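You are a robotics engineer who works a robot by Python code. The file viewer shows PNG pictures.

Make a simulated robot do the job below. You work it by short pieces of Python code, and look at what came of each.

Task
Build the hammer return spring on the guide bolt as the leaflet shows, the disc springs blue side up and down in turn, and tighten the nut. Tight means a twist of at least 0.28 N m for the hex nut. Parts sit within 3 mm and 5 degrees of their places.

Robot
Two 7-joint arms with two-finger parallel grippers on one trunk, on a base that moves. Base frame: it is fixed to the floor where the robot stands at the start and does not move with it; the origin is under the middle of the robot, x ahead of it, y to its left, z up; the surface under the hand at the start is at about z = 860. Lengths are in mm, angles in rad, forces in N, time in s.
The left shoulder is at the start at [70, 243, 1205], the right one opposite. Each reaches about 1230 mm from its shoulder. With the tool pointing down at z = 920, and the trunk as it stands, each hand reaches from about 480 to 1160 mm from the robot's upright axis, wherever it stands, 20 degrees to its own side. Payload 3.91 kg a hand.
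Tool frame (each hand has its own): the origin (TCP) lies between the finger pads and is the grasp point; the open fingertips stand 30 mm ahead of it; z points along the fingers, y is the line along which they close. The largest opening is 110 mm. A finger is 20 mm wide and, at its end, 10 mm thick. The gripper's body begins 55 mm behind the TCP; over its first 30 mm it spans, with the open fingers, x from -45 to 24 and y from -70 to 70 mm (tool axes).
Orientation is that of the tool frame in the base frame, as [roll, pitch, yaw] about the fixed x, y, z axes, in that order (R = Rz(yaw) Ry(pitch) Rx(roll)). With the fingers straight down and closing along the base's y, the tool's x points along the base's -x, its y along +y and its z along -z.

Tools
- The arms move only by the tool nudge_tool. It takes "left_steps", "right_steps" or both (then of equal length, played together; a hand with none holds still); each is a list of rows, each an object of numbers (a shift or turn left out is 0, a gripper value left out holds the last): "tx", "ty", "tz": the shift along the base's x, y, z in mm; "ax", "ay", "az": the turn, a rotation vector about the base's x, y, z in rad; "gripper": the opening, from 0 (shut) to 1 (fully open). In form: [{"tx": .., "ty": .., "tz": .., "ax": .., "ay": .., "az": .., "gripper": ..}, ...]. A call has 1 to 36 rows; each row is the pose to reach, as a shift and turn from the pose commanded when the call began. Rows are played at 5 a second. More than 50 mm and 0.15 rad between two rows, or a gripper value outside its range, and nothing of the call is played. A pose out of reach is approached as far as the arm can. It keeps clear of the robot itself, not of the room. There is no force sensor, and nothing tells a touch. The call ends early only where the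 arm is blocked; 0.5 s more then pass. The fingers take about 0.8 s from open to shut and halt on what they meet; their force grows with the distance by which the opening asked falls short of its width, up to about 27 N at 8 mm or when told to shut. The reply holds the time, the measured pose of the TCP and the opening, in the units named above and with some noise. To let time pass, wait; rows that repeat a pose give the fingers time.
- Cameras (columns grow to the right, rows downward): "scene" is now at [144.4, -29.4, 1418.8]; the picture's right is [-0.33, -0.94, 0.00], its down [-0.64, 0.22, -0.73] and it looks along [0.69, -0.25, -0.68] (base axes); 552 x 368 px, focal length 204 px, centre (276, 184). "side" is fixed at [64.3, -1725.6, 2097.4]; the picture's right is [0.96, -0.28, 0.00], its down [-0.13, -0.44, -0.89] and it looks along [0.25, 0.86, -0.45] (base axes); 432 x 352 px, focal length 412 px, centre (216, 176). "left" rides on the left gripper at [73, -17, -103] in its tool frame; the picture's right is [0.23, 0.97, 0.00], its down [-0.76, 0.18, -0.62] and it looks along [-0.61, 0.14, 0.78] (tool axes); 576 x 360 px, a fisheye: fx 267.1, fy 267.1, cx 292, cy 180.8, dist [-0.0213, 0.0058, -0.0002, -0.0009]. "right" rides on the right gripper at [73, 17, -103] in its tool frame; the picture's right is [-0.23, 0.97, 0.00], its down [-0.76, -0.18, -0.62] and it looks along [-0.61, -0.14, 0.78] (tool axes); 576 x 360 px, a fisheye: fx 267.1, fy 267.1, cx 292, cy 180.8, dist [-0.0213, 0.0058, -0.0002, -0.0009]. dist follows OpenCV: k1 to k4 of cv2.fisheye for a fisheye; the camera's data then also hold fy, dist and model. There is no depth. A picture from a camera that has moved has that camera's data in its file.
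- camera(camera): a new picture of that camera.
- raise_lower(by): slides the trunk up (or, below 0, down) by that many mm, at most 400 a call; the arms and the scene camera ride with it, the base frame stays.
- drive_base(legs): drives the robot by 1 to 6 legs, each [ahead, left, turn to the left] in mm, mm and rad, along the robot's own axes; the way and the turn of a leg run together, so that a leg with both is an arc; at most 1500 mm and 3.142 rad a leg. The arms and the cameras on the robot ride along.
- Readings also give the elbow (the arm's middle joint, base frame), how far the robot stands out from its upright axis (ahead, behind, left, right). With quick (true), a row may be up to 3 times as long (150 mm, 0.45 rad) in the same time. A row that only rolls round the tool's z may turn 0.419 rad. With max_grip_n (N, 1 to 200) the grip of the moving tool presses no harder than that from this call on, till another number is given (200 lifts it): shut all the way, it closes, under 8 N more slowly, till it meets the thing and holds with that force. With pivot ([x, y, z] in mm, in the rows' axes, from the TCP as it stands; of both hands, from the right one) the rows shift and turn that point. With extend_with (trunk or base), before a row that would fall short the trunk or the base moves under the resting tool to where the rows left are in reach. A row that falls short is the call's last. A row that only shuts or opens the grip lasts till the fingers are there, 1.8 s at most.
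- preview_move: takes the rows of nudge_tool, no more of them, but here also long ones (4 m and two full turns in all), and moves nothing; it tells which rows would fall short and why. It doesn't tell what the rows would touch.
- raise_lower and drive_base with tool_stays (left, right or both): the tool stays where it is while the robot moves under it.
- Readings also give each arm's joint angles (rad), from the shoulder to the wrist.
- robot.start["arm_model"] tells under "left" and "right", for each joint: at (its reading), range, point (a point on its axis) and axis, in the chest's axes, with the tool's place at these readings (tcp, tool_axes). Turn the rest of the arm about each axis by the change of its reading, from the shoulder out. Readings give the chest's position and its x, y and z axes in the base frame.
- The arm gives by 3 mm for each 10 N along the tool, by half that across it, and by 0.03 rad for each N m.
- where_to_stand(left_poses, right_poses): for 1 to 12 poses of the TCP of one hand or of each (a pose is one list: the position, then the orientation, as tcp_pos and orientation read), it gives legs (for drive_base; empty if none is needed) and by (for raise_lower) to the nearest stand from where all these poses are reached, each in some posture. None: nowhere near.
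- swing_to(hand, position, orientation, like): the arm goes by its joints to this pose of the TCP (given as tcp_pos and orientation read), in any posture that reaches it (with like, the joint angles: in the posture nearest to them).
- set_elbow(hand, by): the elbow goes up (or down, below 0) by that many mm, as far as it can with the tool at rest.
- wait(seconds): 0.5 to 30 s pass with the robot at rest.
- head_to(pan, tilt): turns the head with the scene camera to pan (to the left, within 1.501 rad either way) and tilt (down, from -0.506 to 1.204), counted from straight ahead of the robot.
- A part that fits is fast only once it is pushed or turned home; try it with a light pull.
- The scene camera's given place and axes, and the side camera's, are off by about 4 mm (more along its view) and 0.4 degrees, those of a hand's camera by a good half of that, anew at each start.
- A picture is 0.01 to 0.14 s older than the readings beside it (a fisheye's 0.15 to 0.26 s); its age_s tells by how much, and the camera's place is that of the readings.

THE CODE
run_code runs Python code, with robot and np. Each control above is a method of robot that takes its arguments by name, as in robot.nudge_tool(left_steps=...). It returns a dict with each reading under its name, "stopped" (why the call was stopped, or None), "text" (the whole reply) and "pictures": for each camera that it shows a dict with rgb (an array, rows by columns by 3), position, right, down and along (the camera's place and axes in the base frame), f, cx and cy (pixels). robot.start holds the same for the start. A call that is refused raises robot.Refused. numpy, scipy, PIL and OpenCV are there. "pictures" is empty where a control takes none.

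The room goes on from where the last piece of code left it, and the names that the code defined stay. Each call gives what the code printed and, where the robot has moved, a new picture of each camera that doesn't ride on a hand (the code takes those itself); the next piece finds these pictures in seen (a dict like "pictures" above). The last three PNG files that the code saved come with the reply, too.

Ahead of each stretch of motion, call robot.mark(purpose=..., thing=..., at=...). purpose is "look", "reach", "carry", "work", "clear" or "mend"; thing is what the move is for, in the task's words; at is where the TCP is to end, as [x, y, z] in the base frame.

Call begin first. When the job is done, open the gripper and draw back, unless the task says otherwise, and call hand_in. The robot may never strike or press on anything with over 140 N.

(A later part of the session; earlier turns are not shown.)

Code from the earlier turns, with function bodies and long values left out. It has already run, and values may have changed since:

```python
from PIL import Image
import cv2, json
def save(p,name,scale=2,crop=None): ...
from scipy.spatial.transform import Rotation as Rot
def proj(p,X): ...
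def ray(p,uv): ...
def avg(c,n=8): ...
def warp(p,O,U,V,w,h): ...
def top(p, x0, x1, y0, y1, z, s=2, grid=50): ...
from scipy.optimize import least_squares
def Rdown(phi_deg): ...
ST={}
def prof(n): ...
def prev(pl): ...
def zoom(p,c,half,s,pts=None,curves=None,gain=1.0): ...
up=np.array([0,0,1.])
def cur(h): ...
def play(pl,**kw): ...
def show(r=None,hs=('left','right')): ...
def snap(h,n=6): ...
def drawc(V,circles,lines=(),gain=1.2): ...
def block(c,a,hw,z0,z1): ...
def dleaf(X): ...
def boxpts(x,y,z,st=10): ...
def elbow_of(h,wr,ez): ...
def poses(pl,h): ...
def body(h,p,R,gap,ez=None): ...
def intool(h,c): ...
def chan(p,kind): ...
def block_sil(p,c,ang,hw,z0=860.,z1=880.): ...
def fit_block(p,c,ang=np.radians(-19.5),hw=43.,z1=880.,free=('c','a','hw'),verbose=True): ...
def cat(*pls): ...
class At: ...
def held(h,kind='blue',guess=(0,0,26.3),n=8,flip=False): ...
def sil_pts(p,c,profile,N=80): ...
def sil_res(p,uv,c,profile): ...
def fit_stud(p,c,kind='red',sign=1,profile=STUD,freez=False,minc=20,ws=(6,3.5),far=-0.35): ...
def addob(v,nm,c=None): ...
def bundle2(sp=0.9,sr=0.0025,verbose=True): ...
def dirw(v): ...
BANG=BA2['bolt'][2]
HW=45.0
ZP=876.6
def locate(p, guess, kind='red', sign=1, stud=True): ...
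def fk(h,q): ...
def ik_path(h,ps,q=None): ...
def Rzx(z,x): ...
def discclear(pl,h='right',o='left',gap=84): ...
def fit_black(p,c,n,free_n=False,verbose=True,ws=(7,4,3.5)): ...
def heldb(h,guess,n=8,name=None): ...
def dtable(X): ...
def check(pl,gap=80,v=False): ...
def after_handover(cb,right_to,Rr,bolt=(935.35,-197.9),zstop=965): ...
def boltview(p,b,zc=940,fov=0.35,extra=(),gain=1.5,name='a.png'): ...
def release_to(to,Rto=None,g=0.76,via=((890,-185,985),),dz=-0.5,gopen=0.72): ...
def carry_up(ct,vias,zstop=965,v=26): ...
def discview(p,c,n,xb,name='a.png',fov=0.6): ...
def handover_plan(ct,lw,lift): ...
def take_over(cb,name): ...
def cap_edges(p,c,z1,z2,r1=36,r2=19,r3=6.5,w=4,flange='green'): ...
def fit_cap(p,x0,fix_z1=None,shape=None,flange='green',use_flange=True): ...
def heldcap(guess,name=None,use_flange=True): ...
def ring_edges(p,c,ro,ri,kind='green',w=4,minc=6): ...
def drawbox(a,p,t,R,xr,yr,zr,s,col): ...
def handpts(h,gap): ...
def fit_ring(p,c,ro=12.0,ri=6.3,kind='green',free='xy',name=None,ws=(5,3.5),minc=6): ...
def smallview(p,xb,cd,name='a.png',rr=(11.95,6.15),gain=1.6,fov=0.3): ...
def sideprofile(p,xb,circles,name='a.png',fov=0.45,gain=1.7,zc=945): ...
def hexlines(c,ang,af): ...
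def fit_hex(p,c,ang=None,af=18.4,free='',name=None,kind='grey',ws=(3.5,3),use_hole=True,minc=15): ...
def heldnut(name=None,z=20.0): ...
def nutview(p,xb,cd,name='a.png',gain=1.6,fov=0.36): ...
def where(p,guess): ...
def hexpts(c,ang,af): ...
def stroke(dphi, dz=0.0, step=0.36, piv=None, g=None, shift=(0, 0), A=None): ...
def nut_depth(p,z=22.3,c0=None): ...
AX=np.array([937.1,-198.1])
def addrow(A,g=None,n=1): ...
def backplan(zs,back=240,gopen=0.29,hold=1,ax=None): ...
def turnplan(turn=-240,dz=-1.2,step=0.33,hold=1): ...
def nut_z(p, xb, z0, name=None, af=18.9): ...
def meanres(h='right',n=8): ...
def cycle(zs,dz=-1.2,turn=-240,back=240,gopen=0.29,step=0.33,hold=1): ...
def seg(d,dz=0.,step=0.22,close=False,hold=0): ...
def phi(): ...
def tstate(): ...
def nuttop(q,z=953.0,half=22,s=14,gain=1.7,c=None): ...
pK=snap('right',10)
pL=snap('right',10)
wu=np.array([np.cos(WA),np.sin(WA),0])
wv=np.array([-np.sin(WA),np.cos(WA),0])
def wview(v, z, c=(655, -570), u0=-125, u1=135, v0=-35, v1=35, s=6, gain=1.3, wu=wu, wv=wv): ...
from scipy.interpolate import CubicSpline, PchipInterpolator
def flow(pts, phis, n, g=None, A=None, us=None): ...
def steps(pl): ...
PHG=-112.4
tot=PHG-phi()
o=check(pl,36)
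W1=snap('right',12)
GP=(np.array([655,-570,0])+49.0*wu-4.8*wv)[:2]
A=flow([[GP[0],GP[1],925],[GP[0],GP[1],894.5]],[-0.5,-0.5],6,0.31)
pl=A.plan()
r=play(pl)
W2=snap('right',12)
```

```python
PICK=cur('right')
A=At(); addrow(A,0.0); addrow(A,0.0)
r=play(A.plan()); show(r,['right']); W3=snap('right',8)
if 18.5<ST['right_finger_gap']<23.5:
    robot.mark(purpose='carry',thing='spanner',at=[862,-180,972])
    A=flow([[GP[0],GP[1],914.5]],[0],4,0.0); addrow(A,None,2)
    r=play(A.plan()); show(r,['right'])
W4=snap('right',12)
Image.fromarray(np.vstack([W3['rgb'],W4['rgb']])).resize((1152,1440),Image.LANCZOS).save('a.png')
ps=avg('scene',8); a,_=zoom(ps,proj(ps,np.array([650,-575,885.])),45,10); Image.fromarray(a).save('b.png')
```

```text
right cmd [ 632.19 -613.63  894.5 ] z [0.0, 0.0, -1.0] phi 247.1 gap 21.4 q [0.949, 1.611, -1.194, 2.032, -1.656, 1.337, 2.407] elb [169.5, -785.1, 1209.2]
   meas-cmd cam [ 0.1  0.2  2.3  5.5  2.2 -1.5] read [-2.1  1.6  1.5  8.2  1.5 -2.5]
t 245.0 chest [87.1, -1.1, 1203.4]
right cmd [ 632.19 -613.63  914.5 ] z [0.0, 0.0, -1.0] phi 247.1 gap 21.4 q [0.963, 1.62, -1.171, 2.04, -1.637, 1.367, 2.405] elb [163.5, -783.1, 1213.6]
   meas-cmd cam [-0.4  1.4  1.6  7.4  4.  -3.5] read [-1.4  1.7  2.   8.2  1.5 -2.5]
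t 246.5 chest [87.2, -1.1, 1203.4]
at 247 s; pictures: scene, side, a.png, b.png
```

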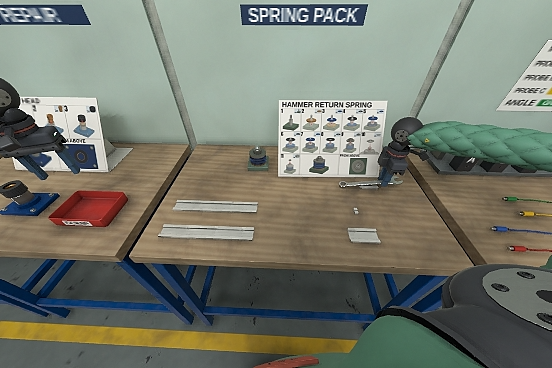

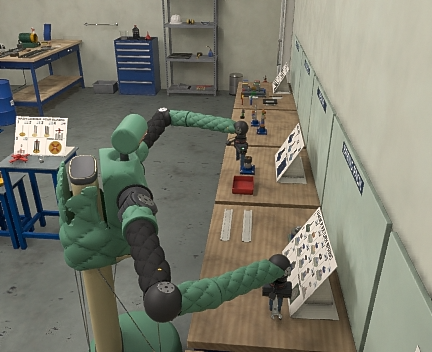

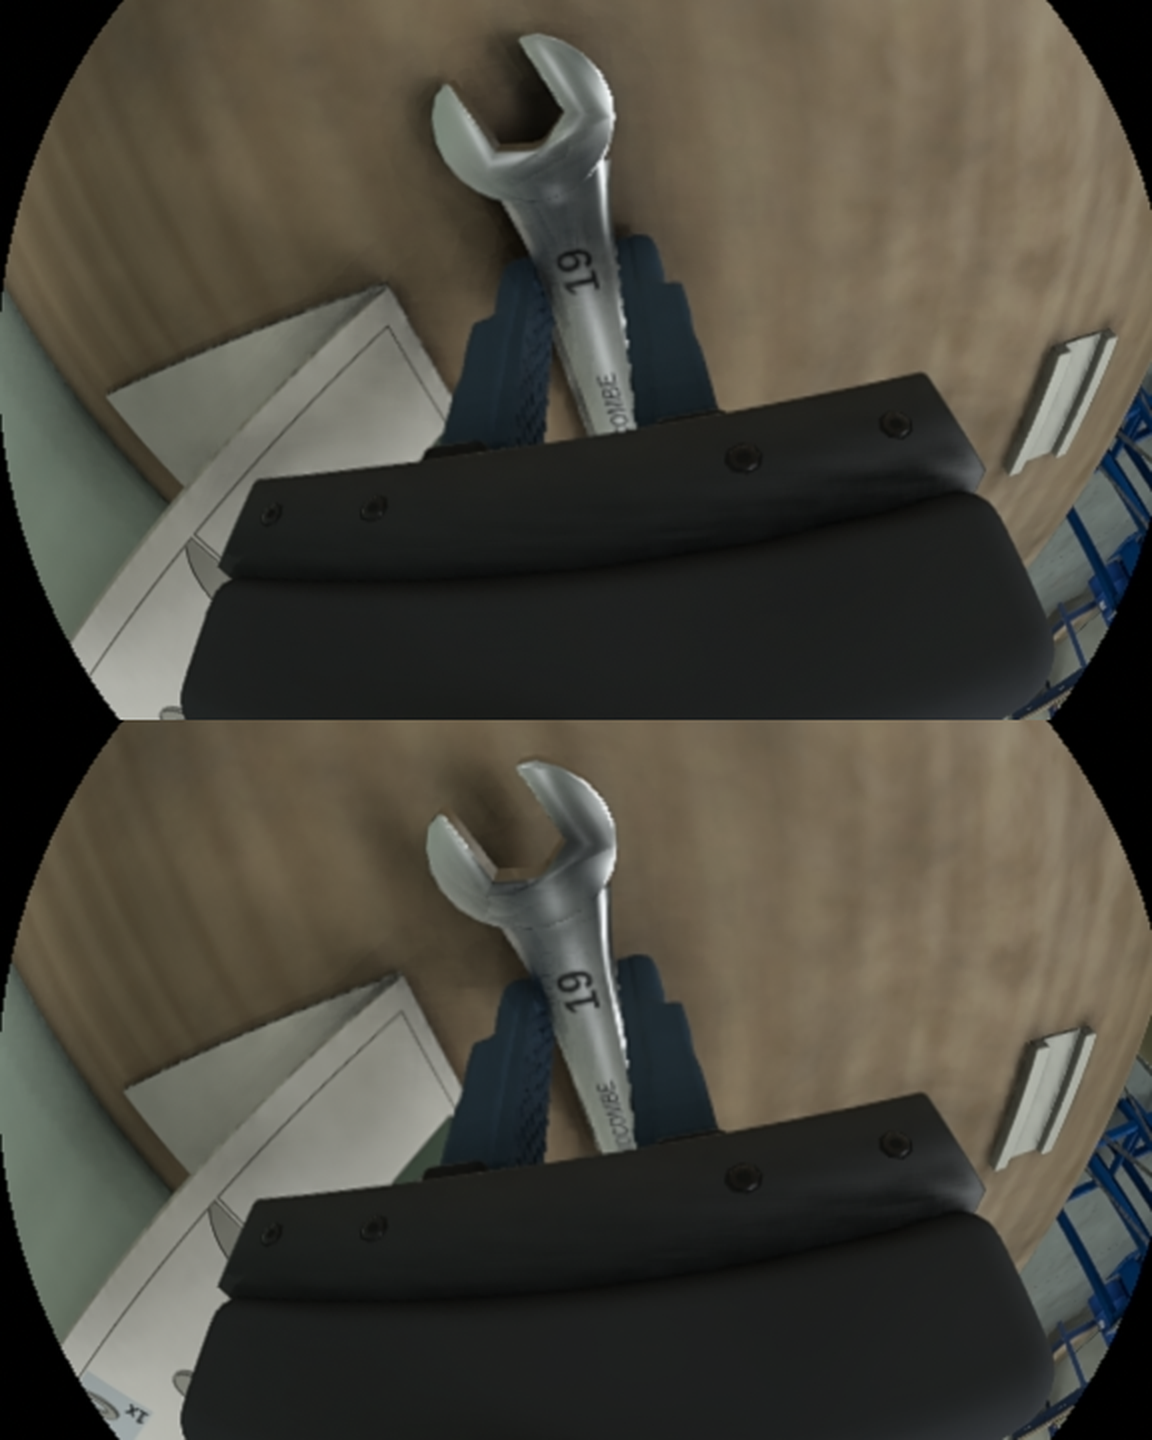

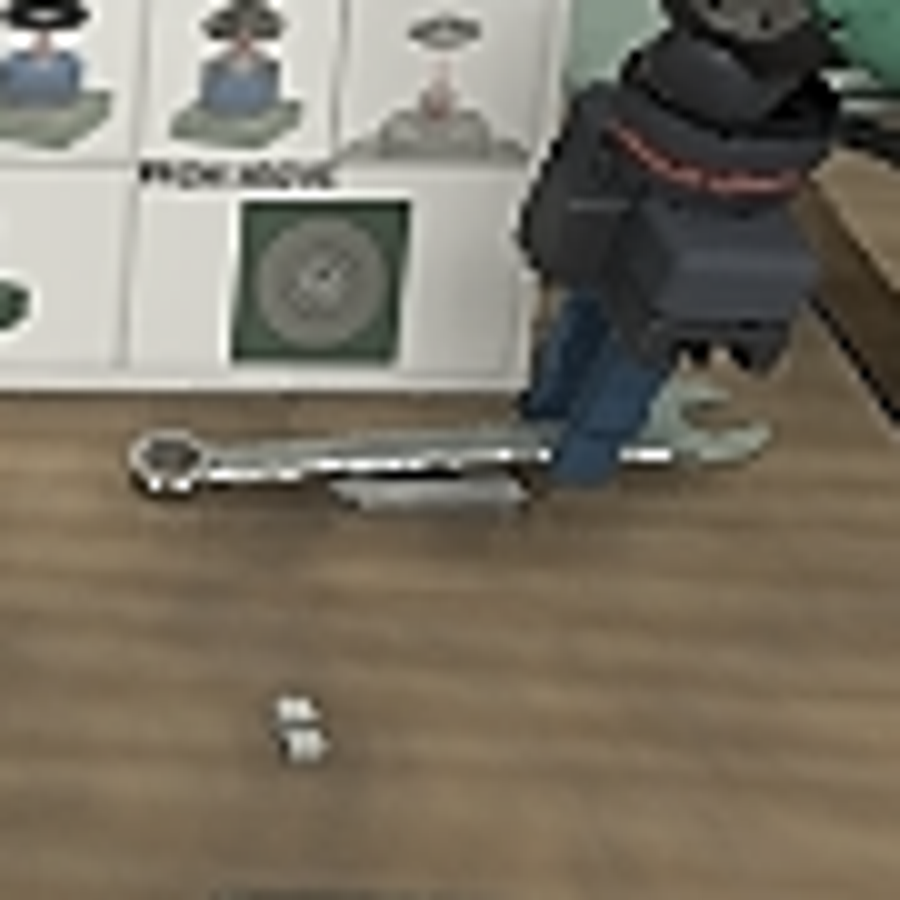

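```python
GP2=(np.array([655,-570,0])+11.0*wu-4.6*wv)[:2]; print(GP2)
robot.mark(purpose='mend',thing='spanner',at=[GP2[0],GP2[1],897])
A=flow([[GP[0],GP[1],894.0]],[0],6,0.0); addrow(A,None,1); addrow(A,0.31)
flow([[*(GP+(GP2-GP)*0.35),900.5],[GP2[0],GP2[1],901.0]],[0,0],5,0.31,A); addrow(A,None,2)
pl=A.plan(); steps(pl); check(pl,36)
r=play(pl); show(r,['right'])
W5=snap('right',12); save(W5,'a.png',2)
Image.fromarray(np.vstack([wview(W5,872.7,u0=-60,u1=115,s=9),wview(W2,872.7,u0=-60,u1=115,s=9)])).save('b.png')
```

```text
[ 646.61 -578.48]
15 rows, max step 10.4 mm 0.000 rad
clear L leaf hand/arm 634/679 wall 411 table hand/arm 190/362 | R leaf 31/117 wall 253 table 4/179 | between 356
   right end q [ 0.96  1.55 -1.17  2.05 -1.68  1.39  2.48] elbow [ 188. -783. 1192.] j7 range 2.41 2.48 j4 max 2.05
right cmd [ 646.61 -578.48  901.  ] z [0.0, 0.0, -1.0] phi 247.1 gap 34.3 q [0.949, 1.557, -1.161, 2.056, -1.674, 1.382, 2.478] elb [192.7, -781.3, 1192.5]
   meas-cmd cam [-0.7  0.2  0.7  7.7  3.3 -2. ] read [-0.6  2.6  1.2  8.2  1.5 -2.5]
t 250.1 chest [87.3, -0.9, 1203.4]
at 250 s; pictures: scene, side, a.png, b.png
```

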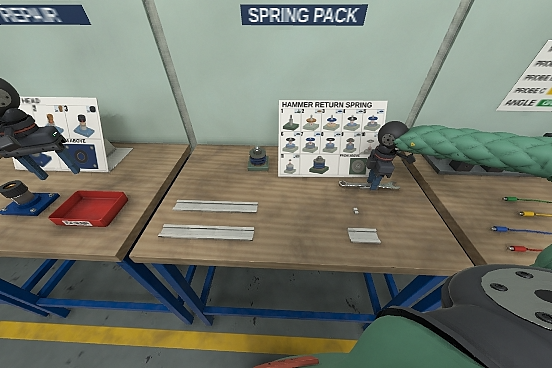

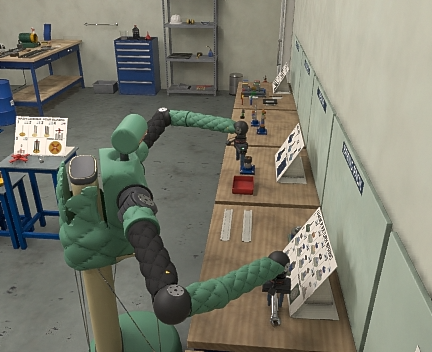

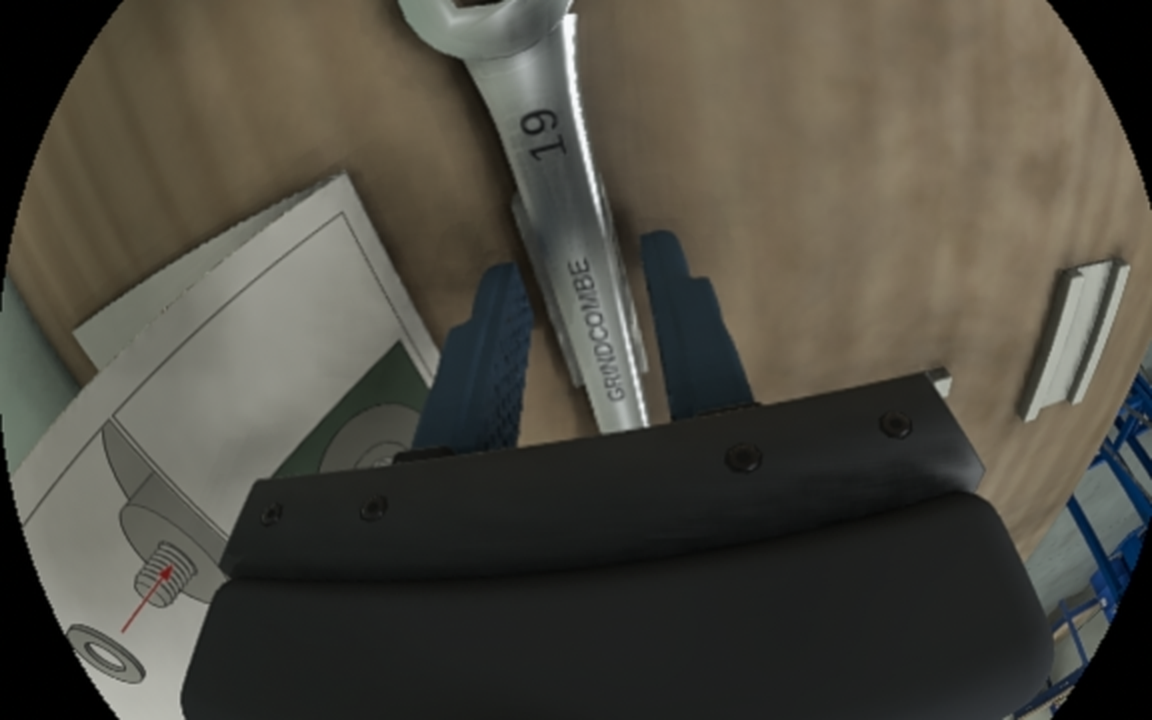

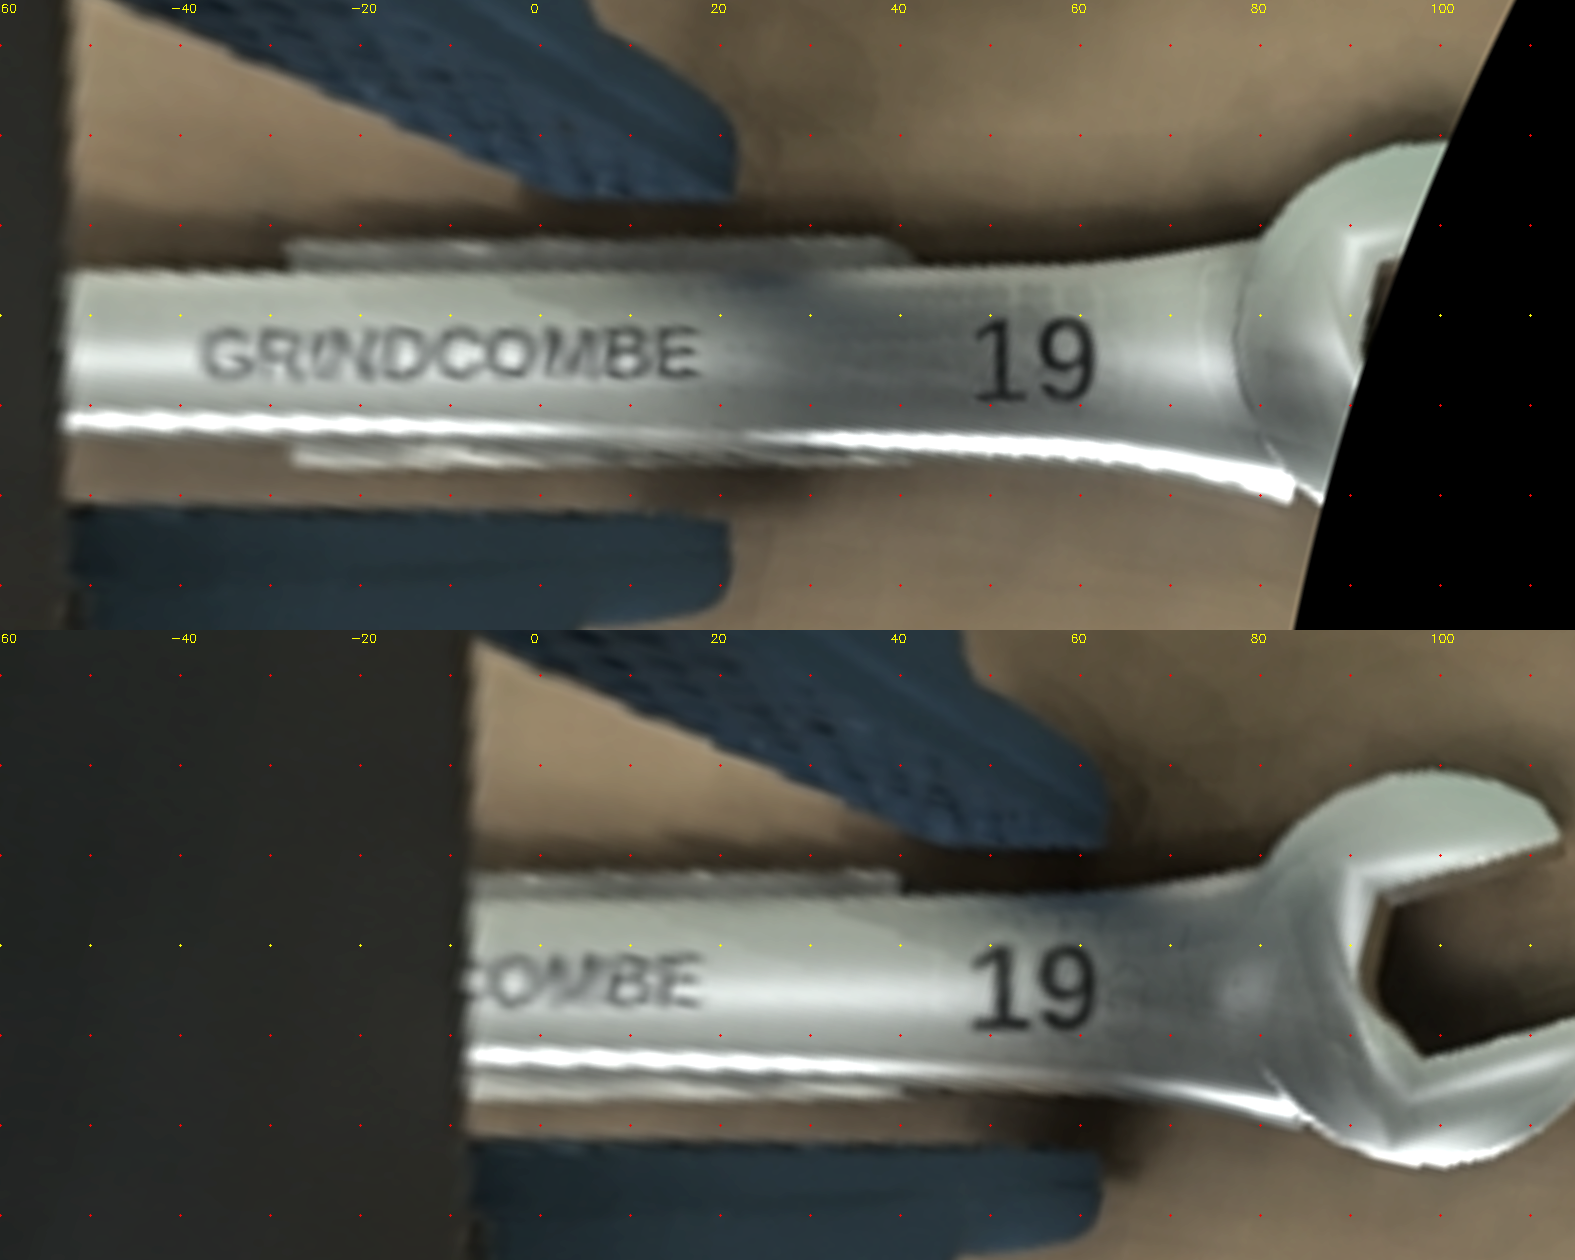

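```python
robot.mark(purpose='reach',thing='spanner',at=[GP2[0],GP2[1],896.6])
A=At(); addrow(A,0.208); flow([[GP2[0],GP2[1],896.4]],[0],3,0.208,A); addrow(A,None,1)
r=play(A.plan()); show(r,['right'])
A=At(); addrow(A,0.0); addrow(A,0.0)
r=play(A.plan(),max_grip_n=20); show(r,['right']); W6=snap('right',8); PICK2=cur('right')
if 18.0<ST['right_finger_gap']<21.5:
    robot.mark(purpose='carry',thing='spanner',at=[825,-180,975])
    A=flow([[GP2[0],GP2[1],917]],[0],4,0.0); addrow(A,None,2)
    r=play(A.plan()); show(r,['right'])
W7=snap('right',12)
Image.fromarray(np.vstack([W6['rgb'],W7['rgb']])).resize((1152,1440),Image.LANCZOS).save('a.png')
ps=avg('scene',8); a,_=zoom(ps,proj(ps,np.array([650,-575,885.])),45,10); Image.fromarray(a).save('b.png')
```

```text
right cmd [ 646.61 -578.48  896.4 ] z [0.0, 0.0, -1.0] phi 247.1 gap 23.1 q [0.944, 1.56, -1.162, 2.059, -1.682, 1.37, 2.482] elb [189.4, -782.3, 1191.7]
   meas-cmd cam [-1.9  1.5  3.3  3.8 -6.7 -3.3] read [-3.4  2.6  2.9  4.7 -7.  -1.5]
t 251.5 chest [88.0, -0.0, 1203.5]
right cmd [ 646.61 -578.48  896.4 ] z [0.0, 0.0, -1.0] phi 247.1 gap 19.9 q [0.944, 1.56, -1.162, 2.059, -1.681, 1.372, 2.482] elb [189.6, -781.4, 1192.7]
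   meas-cmd cam [-2.4  2.   3.5  4.6 -1.  -1.7] read [-2.9  2.9  4.5  5.7 -2.  -2.5]
t 252.5 chest [88.0, -0.0, 1203.4]
right cmd [ 646.61 -578.48  917.  ] z [0.0, 0.0, -1.0] phi 247.1 gap 19.9 q [0.958, 1.569, -1.14, 2.068, -1.662, 1.4, 2.478] elb [187.8, -780.8, 1195.5]
   meas-cmd cam [-1.8  0.9  1.5  3.  -2.7 -2.6] read [-2.4  2.   1.   7.6 -2.6 -0.5]
t 253.8 chest [88.4, -1.1, 1203.9]
at 254 s; pictures: scene, side, a.png, b.png
```

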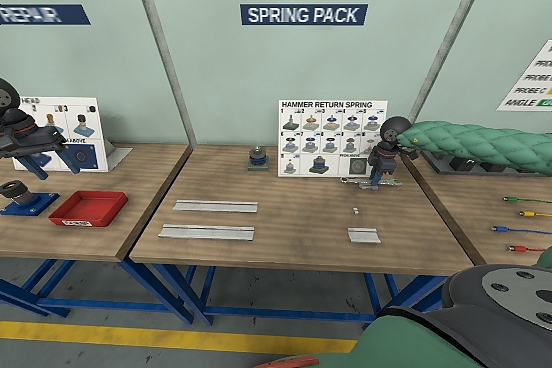

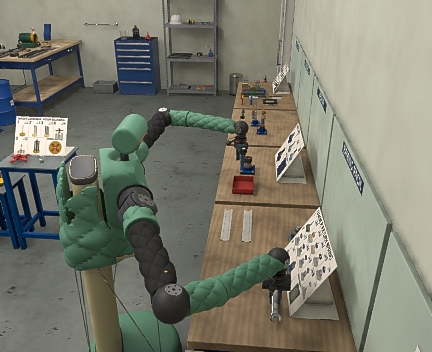

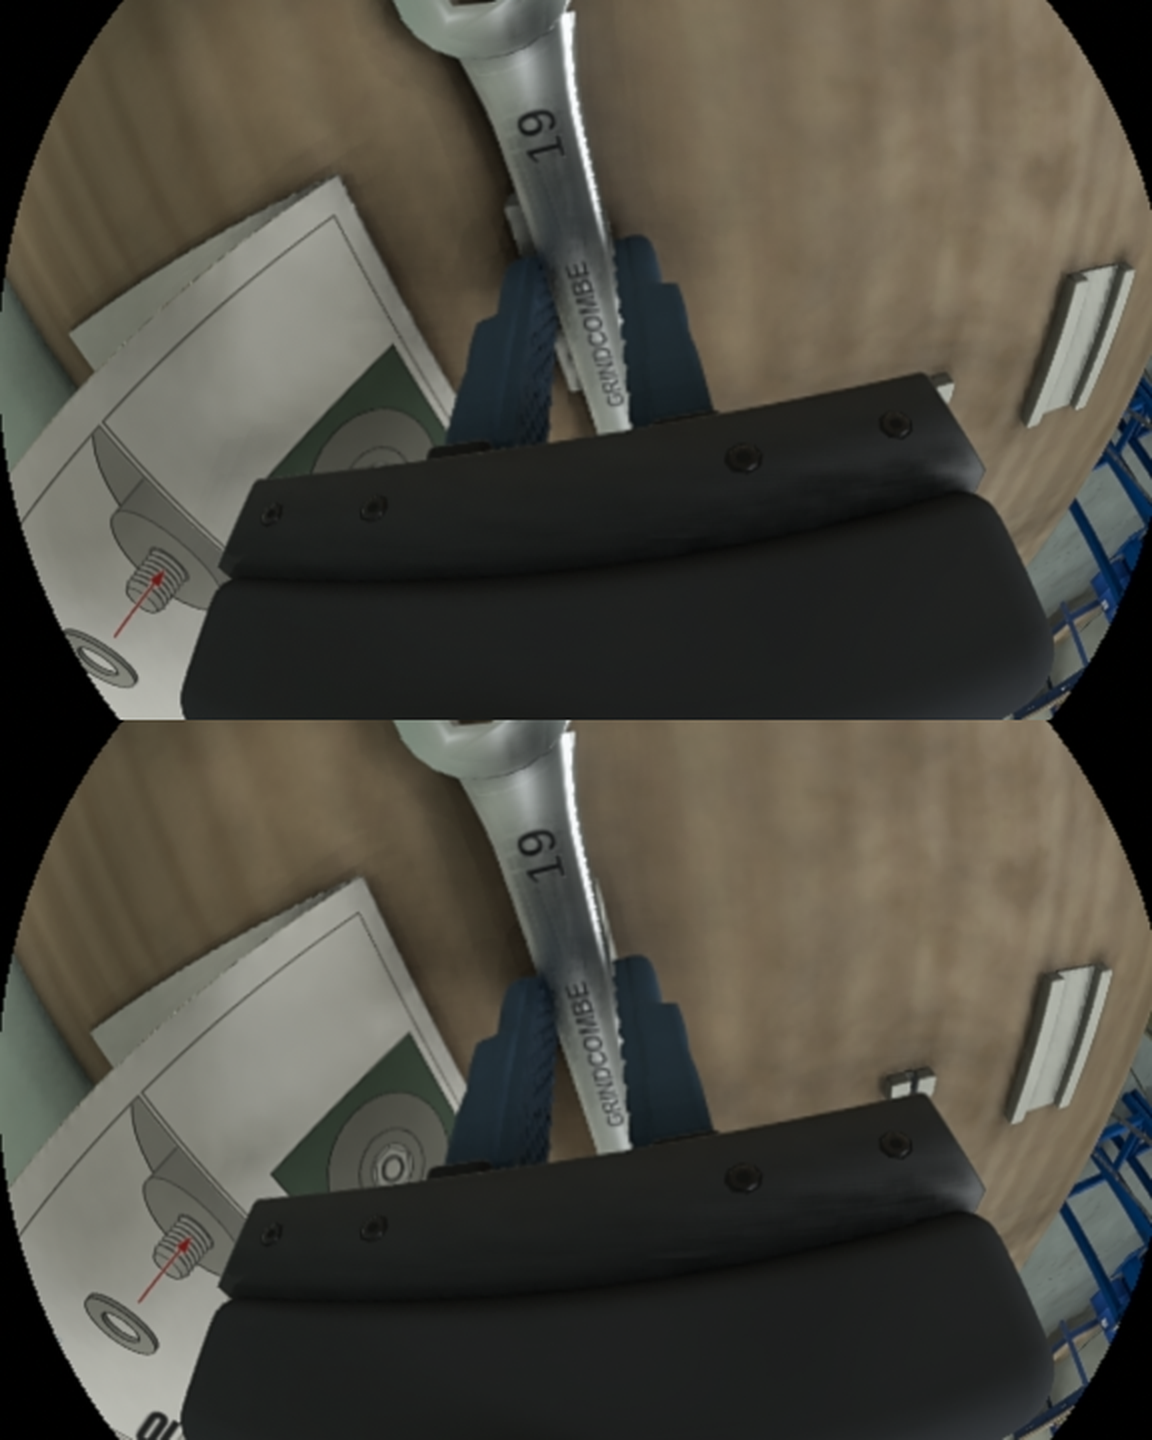

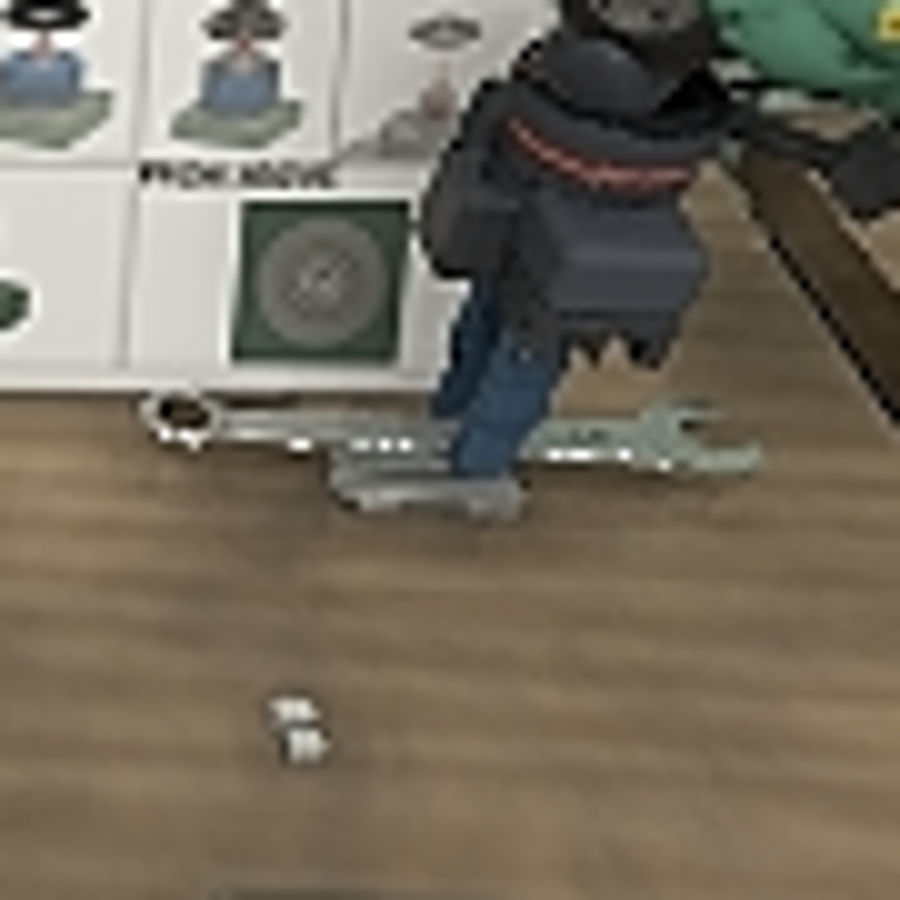

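```python
from scipy.ndimage import gaussian_filter, map_coordinates
# spanner frame: u along the shank to the jaw, v to its left (seen from above), w up; origin on the shank's top face
O5=np.r_[655,-570,872.7]; M5=np.stack([wu,wv,up],1)
def splane(p,O,M,u0,u1,v0,v1,s=5,w=0.):
    U,Vv=np.meshgrid(np.arange(u0,u1,1/s),np.arange(v1,v0,-1/s)); X=O+U[...,None]*M[:,0]+Vv[...,None]*M[:,1]+w*M[:,2]
    uv=proj(p,X.reshape(-1,3)); G=p['rgb'].astype(float).mean(2)
    return map_coordinates(G,[uv[:,1],uv[:,0]],order=3,mode='nearest').reshape(U.shape)
PATCH=[(-39,-24,-8.5,0),(-25,-9,-8.5,0),(-10,5,-8.5,0),(4,19.5,-8.5,0),(46,55,-11,1),(54,64,-11,1)]
def hp(a): 
    b=a/gaussian_filter(a,(2,12)); return b-b.mean()
def spose(x,pose):
    t,R=pose; M=R@Rot.from_rotvec(x[3:6]).as_matrix()@np.diag([1,-1,-1.]); return t+R@x[:3],M
def shifts(p,O,M,mrg=2.4):
    out=[]
    for u0,u1,v0,v1 in PATCH:
        T=hp(splane(W5,O5,M5,u0-mrg,u1+mrg,v0-mrg,v1+mrg)); k=int(mrg*5); T=T[k:-k,k:-k]; I=hp(splane(p,O,M,u0-mrg,u1+mrg,v0-mrg,v1+mrg))
        C=cv2.matchTemplate(I.astype(np.float32),T.astype(np.float32),cv2.TM_CCOEFF_NORMED); i,j=np.unravel_index(C.argmax(),C.shape)
        i=np.clip(i,1,C.shape[0]-2); j=np.clip(j,1,C.shape[1]-2); sub=lambda a,b,c:0.5*(a-c)/(a-2*b+c)
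        out.append([(u0+u1)/2,(v0+v1)/2,(j+sub(*C[i,j-1:j+2])-k)/5,-(i+sub(*C[i-1:i+2,j])-k)/5,C[i,j]])
    return np.array(out)
def sedge(p,O,M,us,side):
    # silhouette of the shank: far (+1) or near (-1) edge, as v on the plane
    out=[]
    for u in us:
        v0=(5.2 if side>0 else -14.8-0.02*(u-10))+side*max(0,u-55)**2*0.0055
        a=splane(p,O,M,u-2,u+2,v0-3,v0+3,s=10).mean(1); g=gaussian_filter(np.gradient(a),2)*side; i=np.clip(g.argmax(),1,len(g)-2)
        out.append([u,v0+3-(i+0.5*(g[i-1]-g[i+1])/(g[i-1]-2*g[i]+g[i+1]))/10,g[i]])
    return np.array(out)
US=[-46,-40,46,54,62,70]
E5={s:sedge(W5,O5,M5,US,s) for s in(1,-1)}; print(E5)
def fitsp(p,x0,verbose=True,pw=0.):
    x=np.array(x0,float); pose=p['pose']
    for it in range(3):
        O,M=spose(x,pose); S=shifts(p,O,M); E={s:sedge(p,O,M,US,s) for s in(1,-1)}
        uvS=proj(p,O+(S[:,:2]+S[:,2:4])@M[:,:2].T); uvE={s:proj(p,O+E[s][:,:2]@M[:,:2].T) for s in E}
        def f(y):
            O_,M_=spose(y,pose)
            def back(uv): d=ray(p,uv); t=((O_-p['position'])@M_[:,2])/(d@M_[:,2]); return ((p['position']+d*t[:,None]-O_)@M_)[:,:2]
            return np.concatenate([((back(uvS)-S[:,:2])*(S[:,4:5]>0.4)).ravel()]+[(back(uvE[s])[:,1]-E5[s][:,1])*0.7 for s in E]+[[y[3]*20,(y[2]-x0[2])*pw]])
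        s_=least_squares(f,x,loss='soft_l1',f_scale=0.1); x=s_.x
    if verbose: print('origin in tool',x[:3].round(2),'pitch %.2f yaw %.2f deg'%(np.degrees(x[4]),np.degrees(x[5])),'ncc',S[:,4].round(2),'mad %.2f'%np.median(np.abs(s_.fun)))
    return x
t,R=W5['pose']; x5=np.r_[R.T@(O5-t),Rot.from_matrix(R.T@M5@np.diag([1,-1,-1.])).as_rotvec()]; print(x5)
_=fitsp(W5,x5); x6=fitsp(W6,x5-[0,0,2.5,0,0,0]); x7=fitsp(W7,x6)
```

```text
{1: array([[-46.  ,   4.92,   6.4 ],
       [-40.  ,   4.8 ,   8.18],
       [ 46.  ,   5.27,   7.36],
       [ 54.  ,   5.58,   7.98],
       [ 62.  ,   5.88,   8.83],
       [ 70.  ,   6.86,   9.44]]), -1: array([[-46.  , -12.42,  10.06],
       [-40.  , -12.62,  10.92],
       [ 46.  , -15.1 ,  13.97],
       [ 54.  , -15.53,  14.5 ],
       [ 62.  , -16.06,  12.3 ],
       [ 70.  , -17.16,  14.06]])}
[-11.07  -4.43  28.3    0.     0.    -0.02]
origin in tool [-11.07  -4.43  28.3 ] pitch -0.00 yaw -0.90 deg ncc [1. 1. 1. 1. 1. 1.] mad 0.00
origin in tool [-10.35  -4.75  24.94] pitch 0.05 yaw -0.72 deg ncc [0.88 0.94 0.93 0.88 0.98 0.99] mad 0.03
origin in tool [-10.38  -4.79  25.02] pitch -0.01 yaw -0.70 deg ncc [0.87 0.94 0.93 0.88 0.98 0.99] mad 0.02
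at 254 s; pictures: none, as the robot has not moved
```

```python
S=shifts(W2,O5,M5); print(S.round(2))
d2=S[3:,2:4].mean(0); O2=O5+M5[:,:2]@d2
def spimg(p,O,M,u0,u1,v0,v1,s,w=0,gain=1.5):
    im=np.clip(warp(p,O+M@[u0,v1,w],M[:,0]/s,-M[:,1]/s,int((u1-u0)*s),int((v1-v0)*s))*gain,0,255).astype(np.uint8).copy()
    for u in np.arange(np.ceil(u0/5)*5,u1,5):
        for v in np.arange(np.ceil(v0/5)*5,v1,5): cv2.circle(im,(int((u-u0)*s),int((v1-v)*s)),1,(255,0,0) if v else (255,255,0),-1)
        if u%10==0: cv2.putText(im,str(int(u)),(int((u-u0)*s)-10,12),0,0.4,(255,255,0),1)
    return im
Image.fromarray(spimg(W2,O2,M5,70,125,-30,25,20,w=1.0,gain=1.4)).save('a.png')
# jaw flats
ja=np.radians(14.2); jd=np.array([np.cos(ja),np.sin(ja)]); jn=np.array([-jd[1],jd[0]]); jc=np.array([101.,-2.8])
G=W2['rgb'].astype(float).mean(2)
for sg in(1,-1):
    pts=[]
    for s_ in np.arange(-2,13,2.):
        n_=np.linspace(7,12.5,111); X=O2+np.c_[jc+s_*jd+sg*n_[:,None]*jn,np.full(111,1.0)]@M5.T; uv=proj(W2,X); a=map_coordinates(G,[uv[:,1],uv[:,0]],order=3); g=gaussian_filter(np.gradient(a),4); pts.append([s_,sg*n_[g.argmax()]])
    pts=np.array(pts); k=np.polyfit(pts[:,0],pts[:,1],1); print(sg,pts[:,1].round(2),'angle %.2f offset %.2f'%(np.degrees(ja+k[0]),k[1]))
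# nut angle
def nutang(q,z=953.0):
    xb=locate(q,[937.2,-198.0,-0.5],stud=False); b=fit_block(q,xb[:2],BANG,HW,z1=ZP+xb[2],free=('a',),verbose=False)
    im=nuttop(q,z=z,half=18,s=10,gain=1,c=xb[:2]).astype(float).mean(2); im=im-gaussian_filter(im,12)
    yy,xx=np.mgrid[:360,:360]; X=18-(yy+.5)/10; Y=18-(xx+.5)/10; best=[]
    for a0 in (90,150):
        sc=[]
        As=np.arange(a0-12,a0+14,0.25)
        for a in As:
            n_=np.array([np.cos(np.radians(a)),np.sin(np.radians(a))]); t_=np.array([-n_[1],n_[0]]); v=[]
            for d in np.arange(7,12,0.1):
                P_=d*n_+np.linspace(-4,4,17)[:,None]*t_; v.append(map_coordinates(im,[(18-P_[:,0])*10-.5,(18-P_[:,1])*10-.5],order=1).mean())
            sc.append(max(v))
        best.append(As[int(np.argmax(sc))])
    print('flat normals',best,'plate %.2f'%np.degrees(b[2]))
for q in (pK,pL): nutang(q)
```

```text
[[-31.5   -4.25   2.38  -0.84   0.21]
 [-17.    -4.25   0.92   0.51   0.13]
 [ -2.5   -4.25   0.57   0.26   0.45]
 [ 11.75  -4.25   0.28   0.2    0.84]
 [ 50.5   -5.     0.22   0.29   0.93]
 [ 59.    -5.     0.16   0.23   0.95]]
1 [10.15 10.2  10.3  10.2  10.2  10.3  10.35 10.45] angle 15.17 offset 10.18
-1 [-9.2  -9.15 -9.05 -8.95 -9.   -8.95 -8.75 -8.8 ] angle 15.92 offset -9.13
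bolt [ 937.56 -198.33   -0.23] +- [0.19 0.24 0.64] [7, 30, 30, 6] 0 mad 0.08
flat normals [np.float64(96.0), np.float64(156.75)] plate -18.89
bolt [ 937.43 -198.78    0.52] +- [0.15 0.26 0.58] [8, 30, 30, 4] 0 mad 0.19
flat normals [np.float64(89.75), np.float64(148.75)] plate -19.18
at 254 s; pictures: a.png
```

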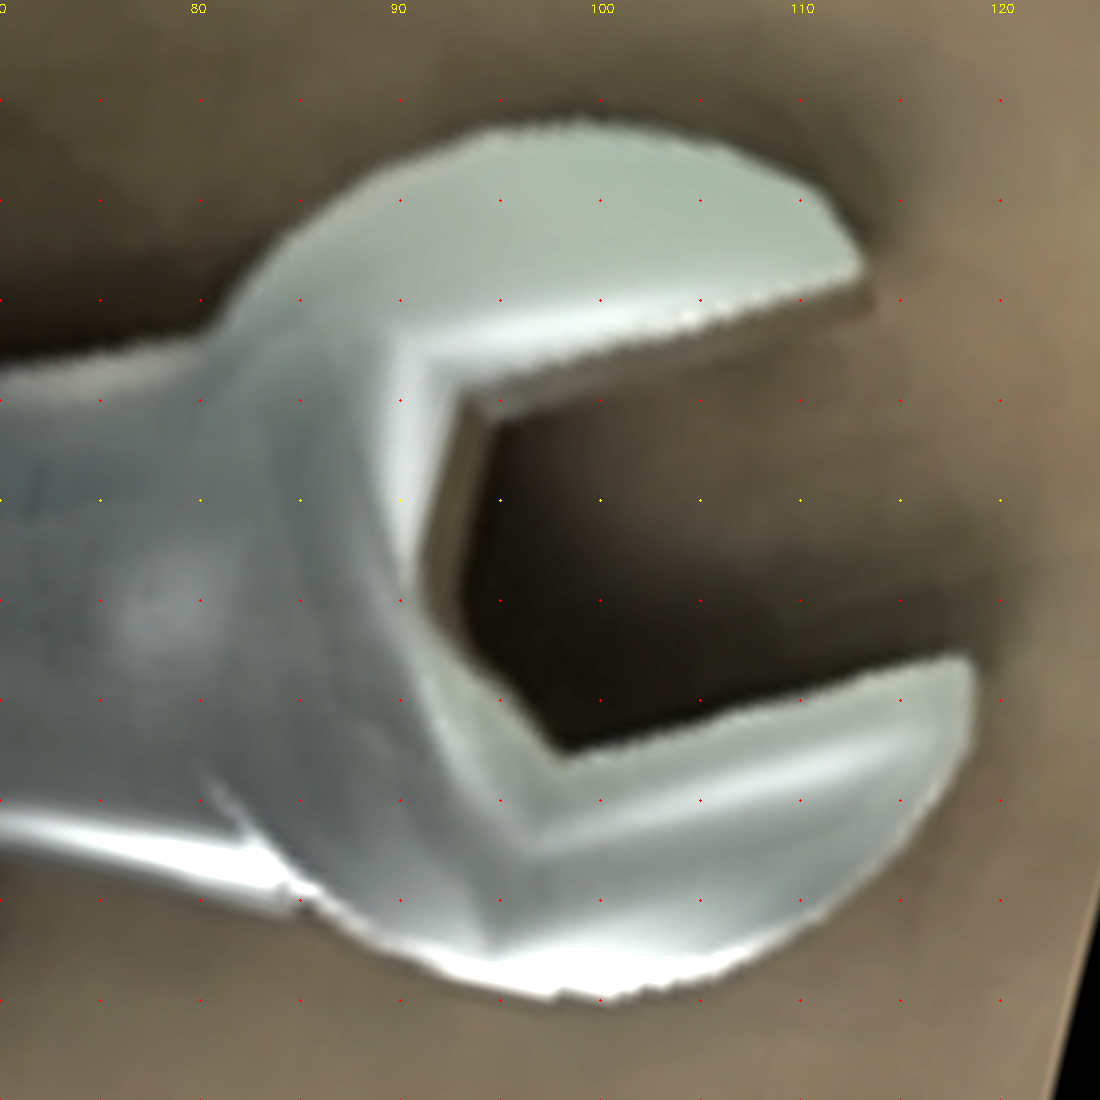

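```python
JC=np.array([101.1,-2.35,-2.65]); JA=np.radians(14.8)
def jaw(x,pose):
    O,M=spose(x,pose); d=M@[np.cos(JA),np.sin(JA),0]; return O+M@JC,np.degrees(np.arctan2(d[1],d[0]))
def pose_for(x,c,ang):
    R=Rdown(0); j,a=jaw(x,(np.zeros(3),R)); ph=ang-a; R=Rdown(ph); j,a=jaw(x,(np.zeros(3),R)); return np.array(c)-j,ph
SP=np.array([[u,v,w] for u in np.linspace(-114,80,12) for v in(-18,10) for w in(2,-8)]+[[100+22*np.cos(a),-3+22*np.sin(a),w] for a in np.linspace(0,6.28,12) for w in(2,-7)])
def spclear(pl,x):
    o=[]
    for ps_ in poses(pl,'right'):
        O,M=spose(x,ps_); X=O+SP@M.T; o.append([dleaf(X).min(),X[:,2].min()-860,np.linalg.norm(X[:,:2]-AX,axis=1).min()])
    o=np.array(o); print('spanner: leaflet',o[:,0].round().astype(int).tolist(),'\n over bench min',o[:,1].min().round(),'to bolt axis min',o[:,2].min().round())
NA=-0.2; nd=np.array([np.cos(np.radians(NA)),np.sin(np.radians(NA)),0])
ZJ=945.5+4.15-0.5
Pf,phf=pose_for(x7,[937.3,-198.2,ZJ],NA); print(Pf,phf)
P1=Pf-27*nd+[0,0,2.5]; tot=(phf-phi())%360; print(P1,tot)
A=flow([[640,-572,950],[625,-470,990],[675,-290,1000],[765,-185,990],P1],tot*np.array([0.02,0.25,0.68,0.96,1.0]),22,0.0); addrow(A,None,2)
pl=A.plan(); steps(pl); prev(pl); check(pl,22); spclear(pl,x7)
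```

```text
[ 848.95 -177.19  976.84] -15.696140315423909
[ 821.95 -177.09  979.34] 97.20385968457613
24 rows, max step 33.4 mm 0.121 rad
24 rows: every row is in reach
clear L leaf hand/arm 634/679 wall 411 table hand/arm 190/362 | R leaf 50/132 wall 176 table 35/151 | between 356
   right end q [ 1.22  0.75 -1.18  1.89 -1.76  1.79  1.35] elbow [ 544. -586. 1076.] j7 range 1.35 2.47 j4 max 2.28
spanner: leaflet [49, 62, 74, 81, 91, 97, 98, 98, 96, 92, 87, 82, 77, 71, 64, 53, 40, 36, 37, 44, 49, 53, 53, 53] 
 over bench min 32.0 to bolt axis min 9.0
at 254 s; pictures: scene, side
```

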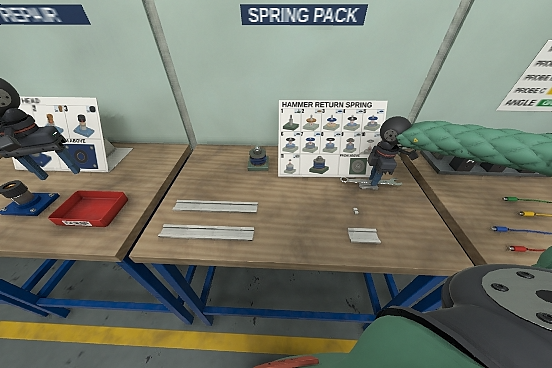

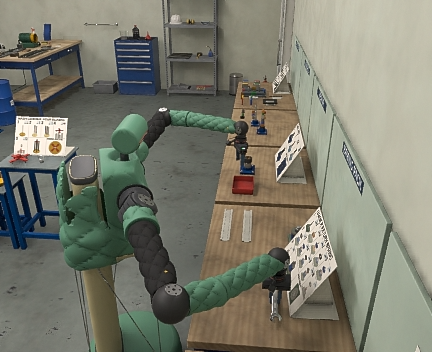

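```python
A=flow([[640,-572,950],[622,-470,990],[668,-280,1000],[760,-180,990],P1],tot*np.array([0.02,0.25,0.68,0.96,1.0]),22,0.0); addrow(A,None,3)
pl=A.plan(); steps(pl); spclear(pl,x7)
robot.mark(purpose='carry',thing='spanner',at=[849,-177,977])
r=play(pl); show(r,['right'])
W8=snap('right',12); save(W8,'a.png',2)
x8=fitsp(W8,x7)
ps=avg('scene',12); a,_=zoom(ps,proj(ps,np.array([880,-190,950.])),36,12); Image.fromarray(a).save('b.png')
```

```text
25 rows, max step 33.8 mm 0.122 rad
spanner: leaflet [49, 62, 74, 82, 92, 99, 101, 101, 100, 98, 94, 90, 85, 80, 72, 59, 48, 43, 40, 45, 50, 53, 53, 53, 53] 
 over bench min 32.0 to bolt axis min 9.0
right cmd [ 821.95 -177.09  979.34] z [0.0, 0.0, -1.0] phi 344.3 gap 19.9 q [1.271, 0.773, -1.241, 1.908, -1.744, 1.747, 1.36] elb [545.2, -594.7, 1093.5]
   meas-cmd cam [-1.  -0.4  1.4 -2.5  1.9 -3.1] read [-1.7 -0.   1.1 -2.   2.6 -3. ]
t 259.5 chest [91.2, 1.9, 1205.2]
origin in tool [-10.76  -4.76  25.78] pitch -0.85 yaw -0.20 deg ncc [0.56 0.49 0.61 0.66 0.97 0.97] mad 0.22
at 260 s; pictures: scene, side, a.png, b.png
```

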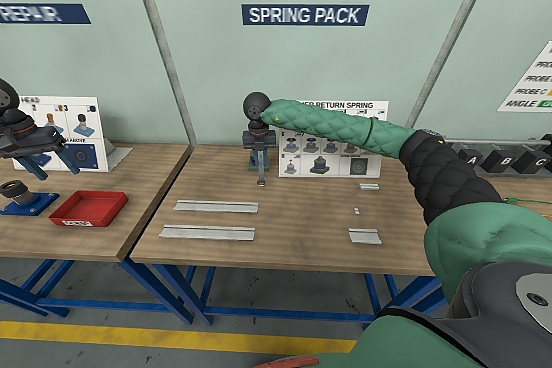

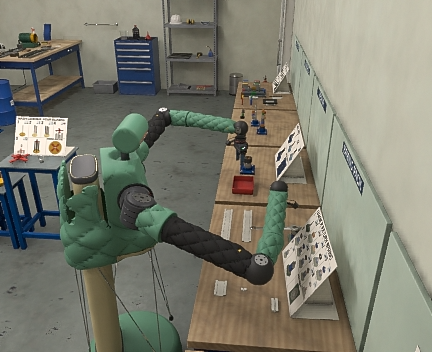

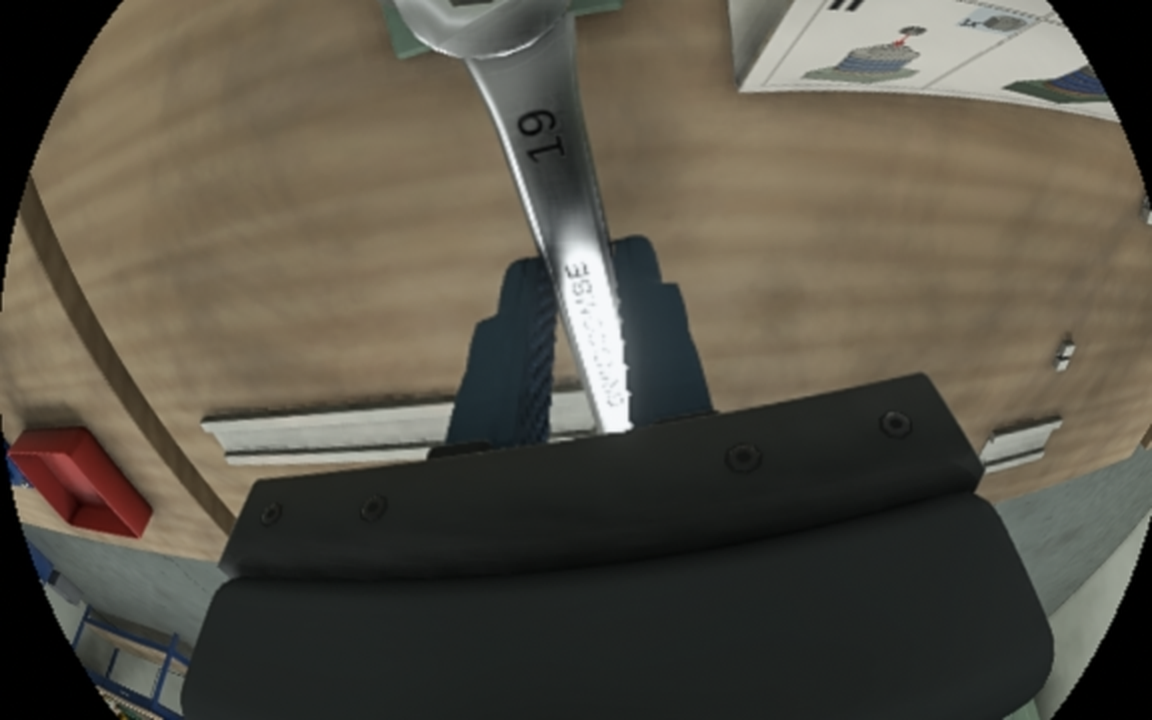

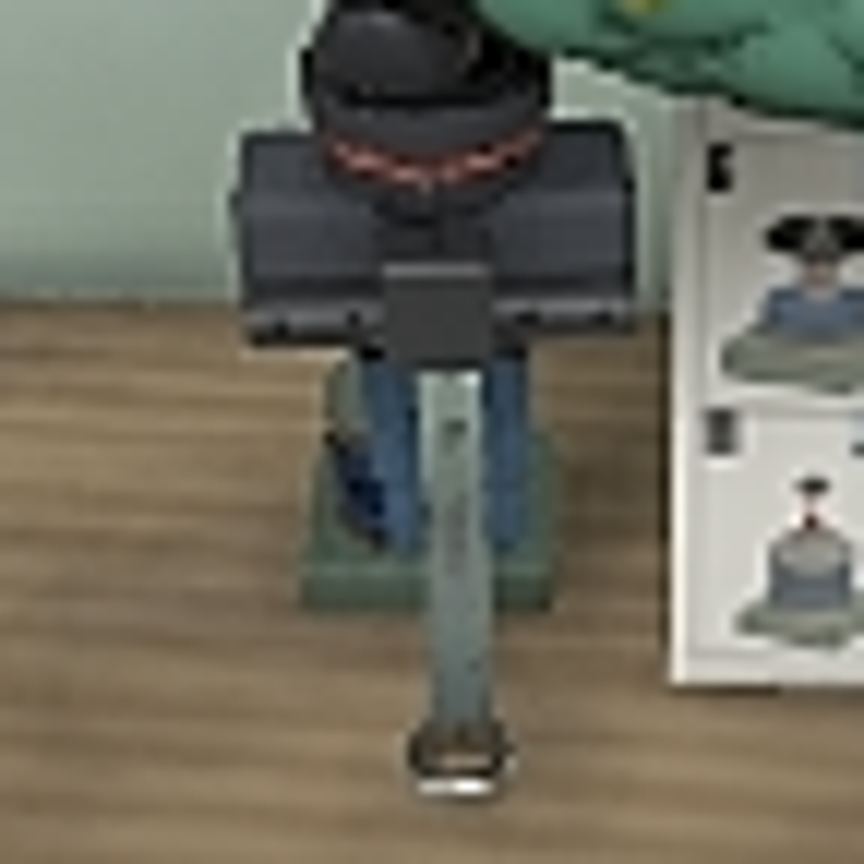

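```python
O,M=spose(x7,W8['pose']); print(shifts(W8,O,M).round(2)); O7,M7=spose(x7,W7['pose']); print(shifts(W7,O7,M7).round(2))
Image.fromarray(np.vstack([spimg(W7,O7,M7,-55,105,-28,22,10,gain=1.1),spimg(W8,O,M,-55,105,-28,22,10,gain=1.0)])).save('a.png')
xb=locate(W8,[937.3,-198.2,-0.5],stud=False)
im=top(W8,860,930,-270,-125,ZP-0.5,s=10,grid=10); im=np.clip(im*1.5,0,255).astype(np.uint8).copy()
for k in range(4):
    a=BANG+np.pi/4+k*np.pi/2; b=a+np.pi/2; P_=np.array([937.3,-198.2])+45*2**.5*np.array([[np.cos(a),np.sin(a)],[np.cos(b),np.sin(b)]])
    for X in np.linspace(P_[0],P_[1],46): cv2.circle(im,(int((-125-X[1])*10),int((930-X[0])*10)),1,(0,255,255),-1)
Image.fromarray(im).save('b.png')
```

```text
[[-31.5   -4.25  -0.03   0.19   0.57]
 [-17.    -4.25  -0.11  -0.2    0.49]
 [ -2.5   -4.25  -0.09  -0.01   0.6 ]
 [ 11.75  -4.25   0.05   0.04   0.66]
 [ 50.5   -5.    -0.01   0.04   0.97]
 [ 59.    -5.    -0.02   0.02   0.98]]
[[-31.5   -4.25  -0.     0.07   0.87]
 [-17.    -4.25  -0.02   0.02   0.94]
 [ -2.5   -4.25   0.02  -0.01   0.93]
 [ 11.75  -4.25  -0.02  -0.01   0.88]
 [ 50.5   -5.     0.01   0.07   0.98]
 [ 59.    -5.     0.01   0.05   0.99]]
bolt [ 937.34 -198.85   -0.72] +- [ 2.31  8.07 23.55] [0, 9, 8, 0] 0 mad 0.12
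at 260 s; pictures: a.png, b.png
```

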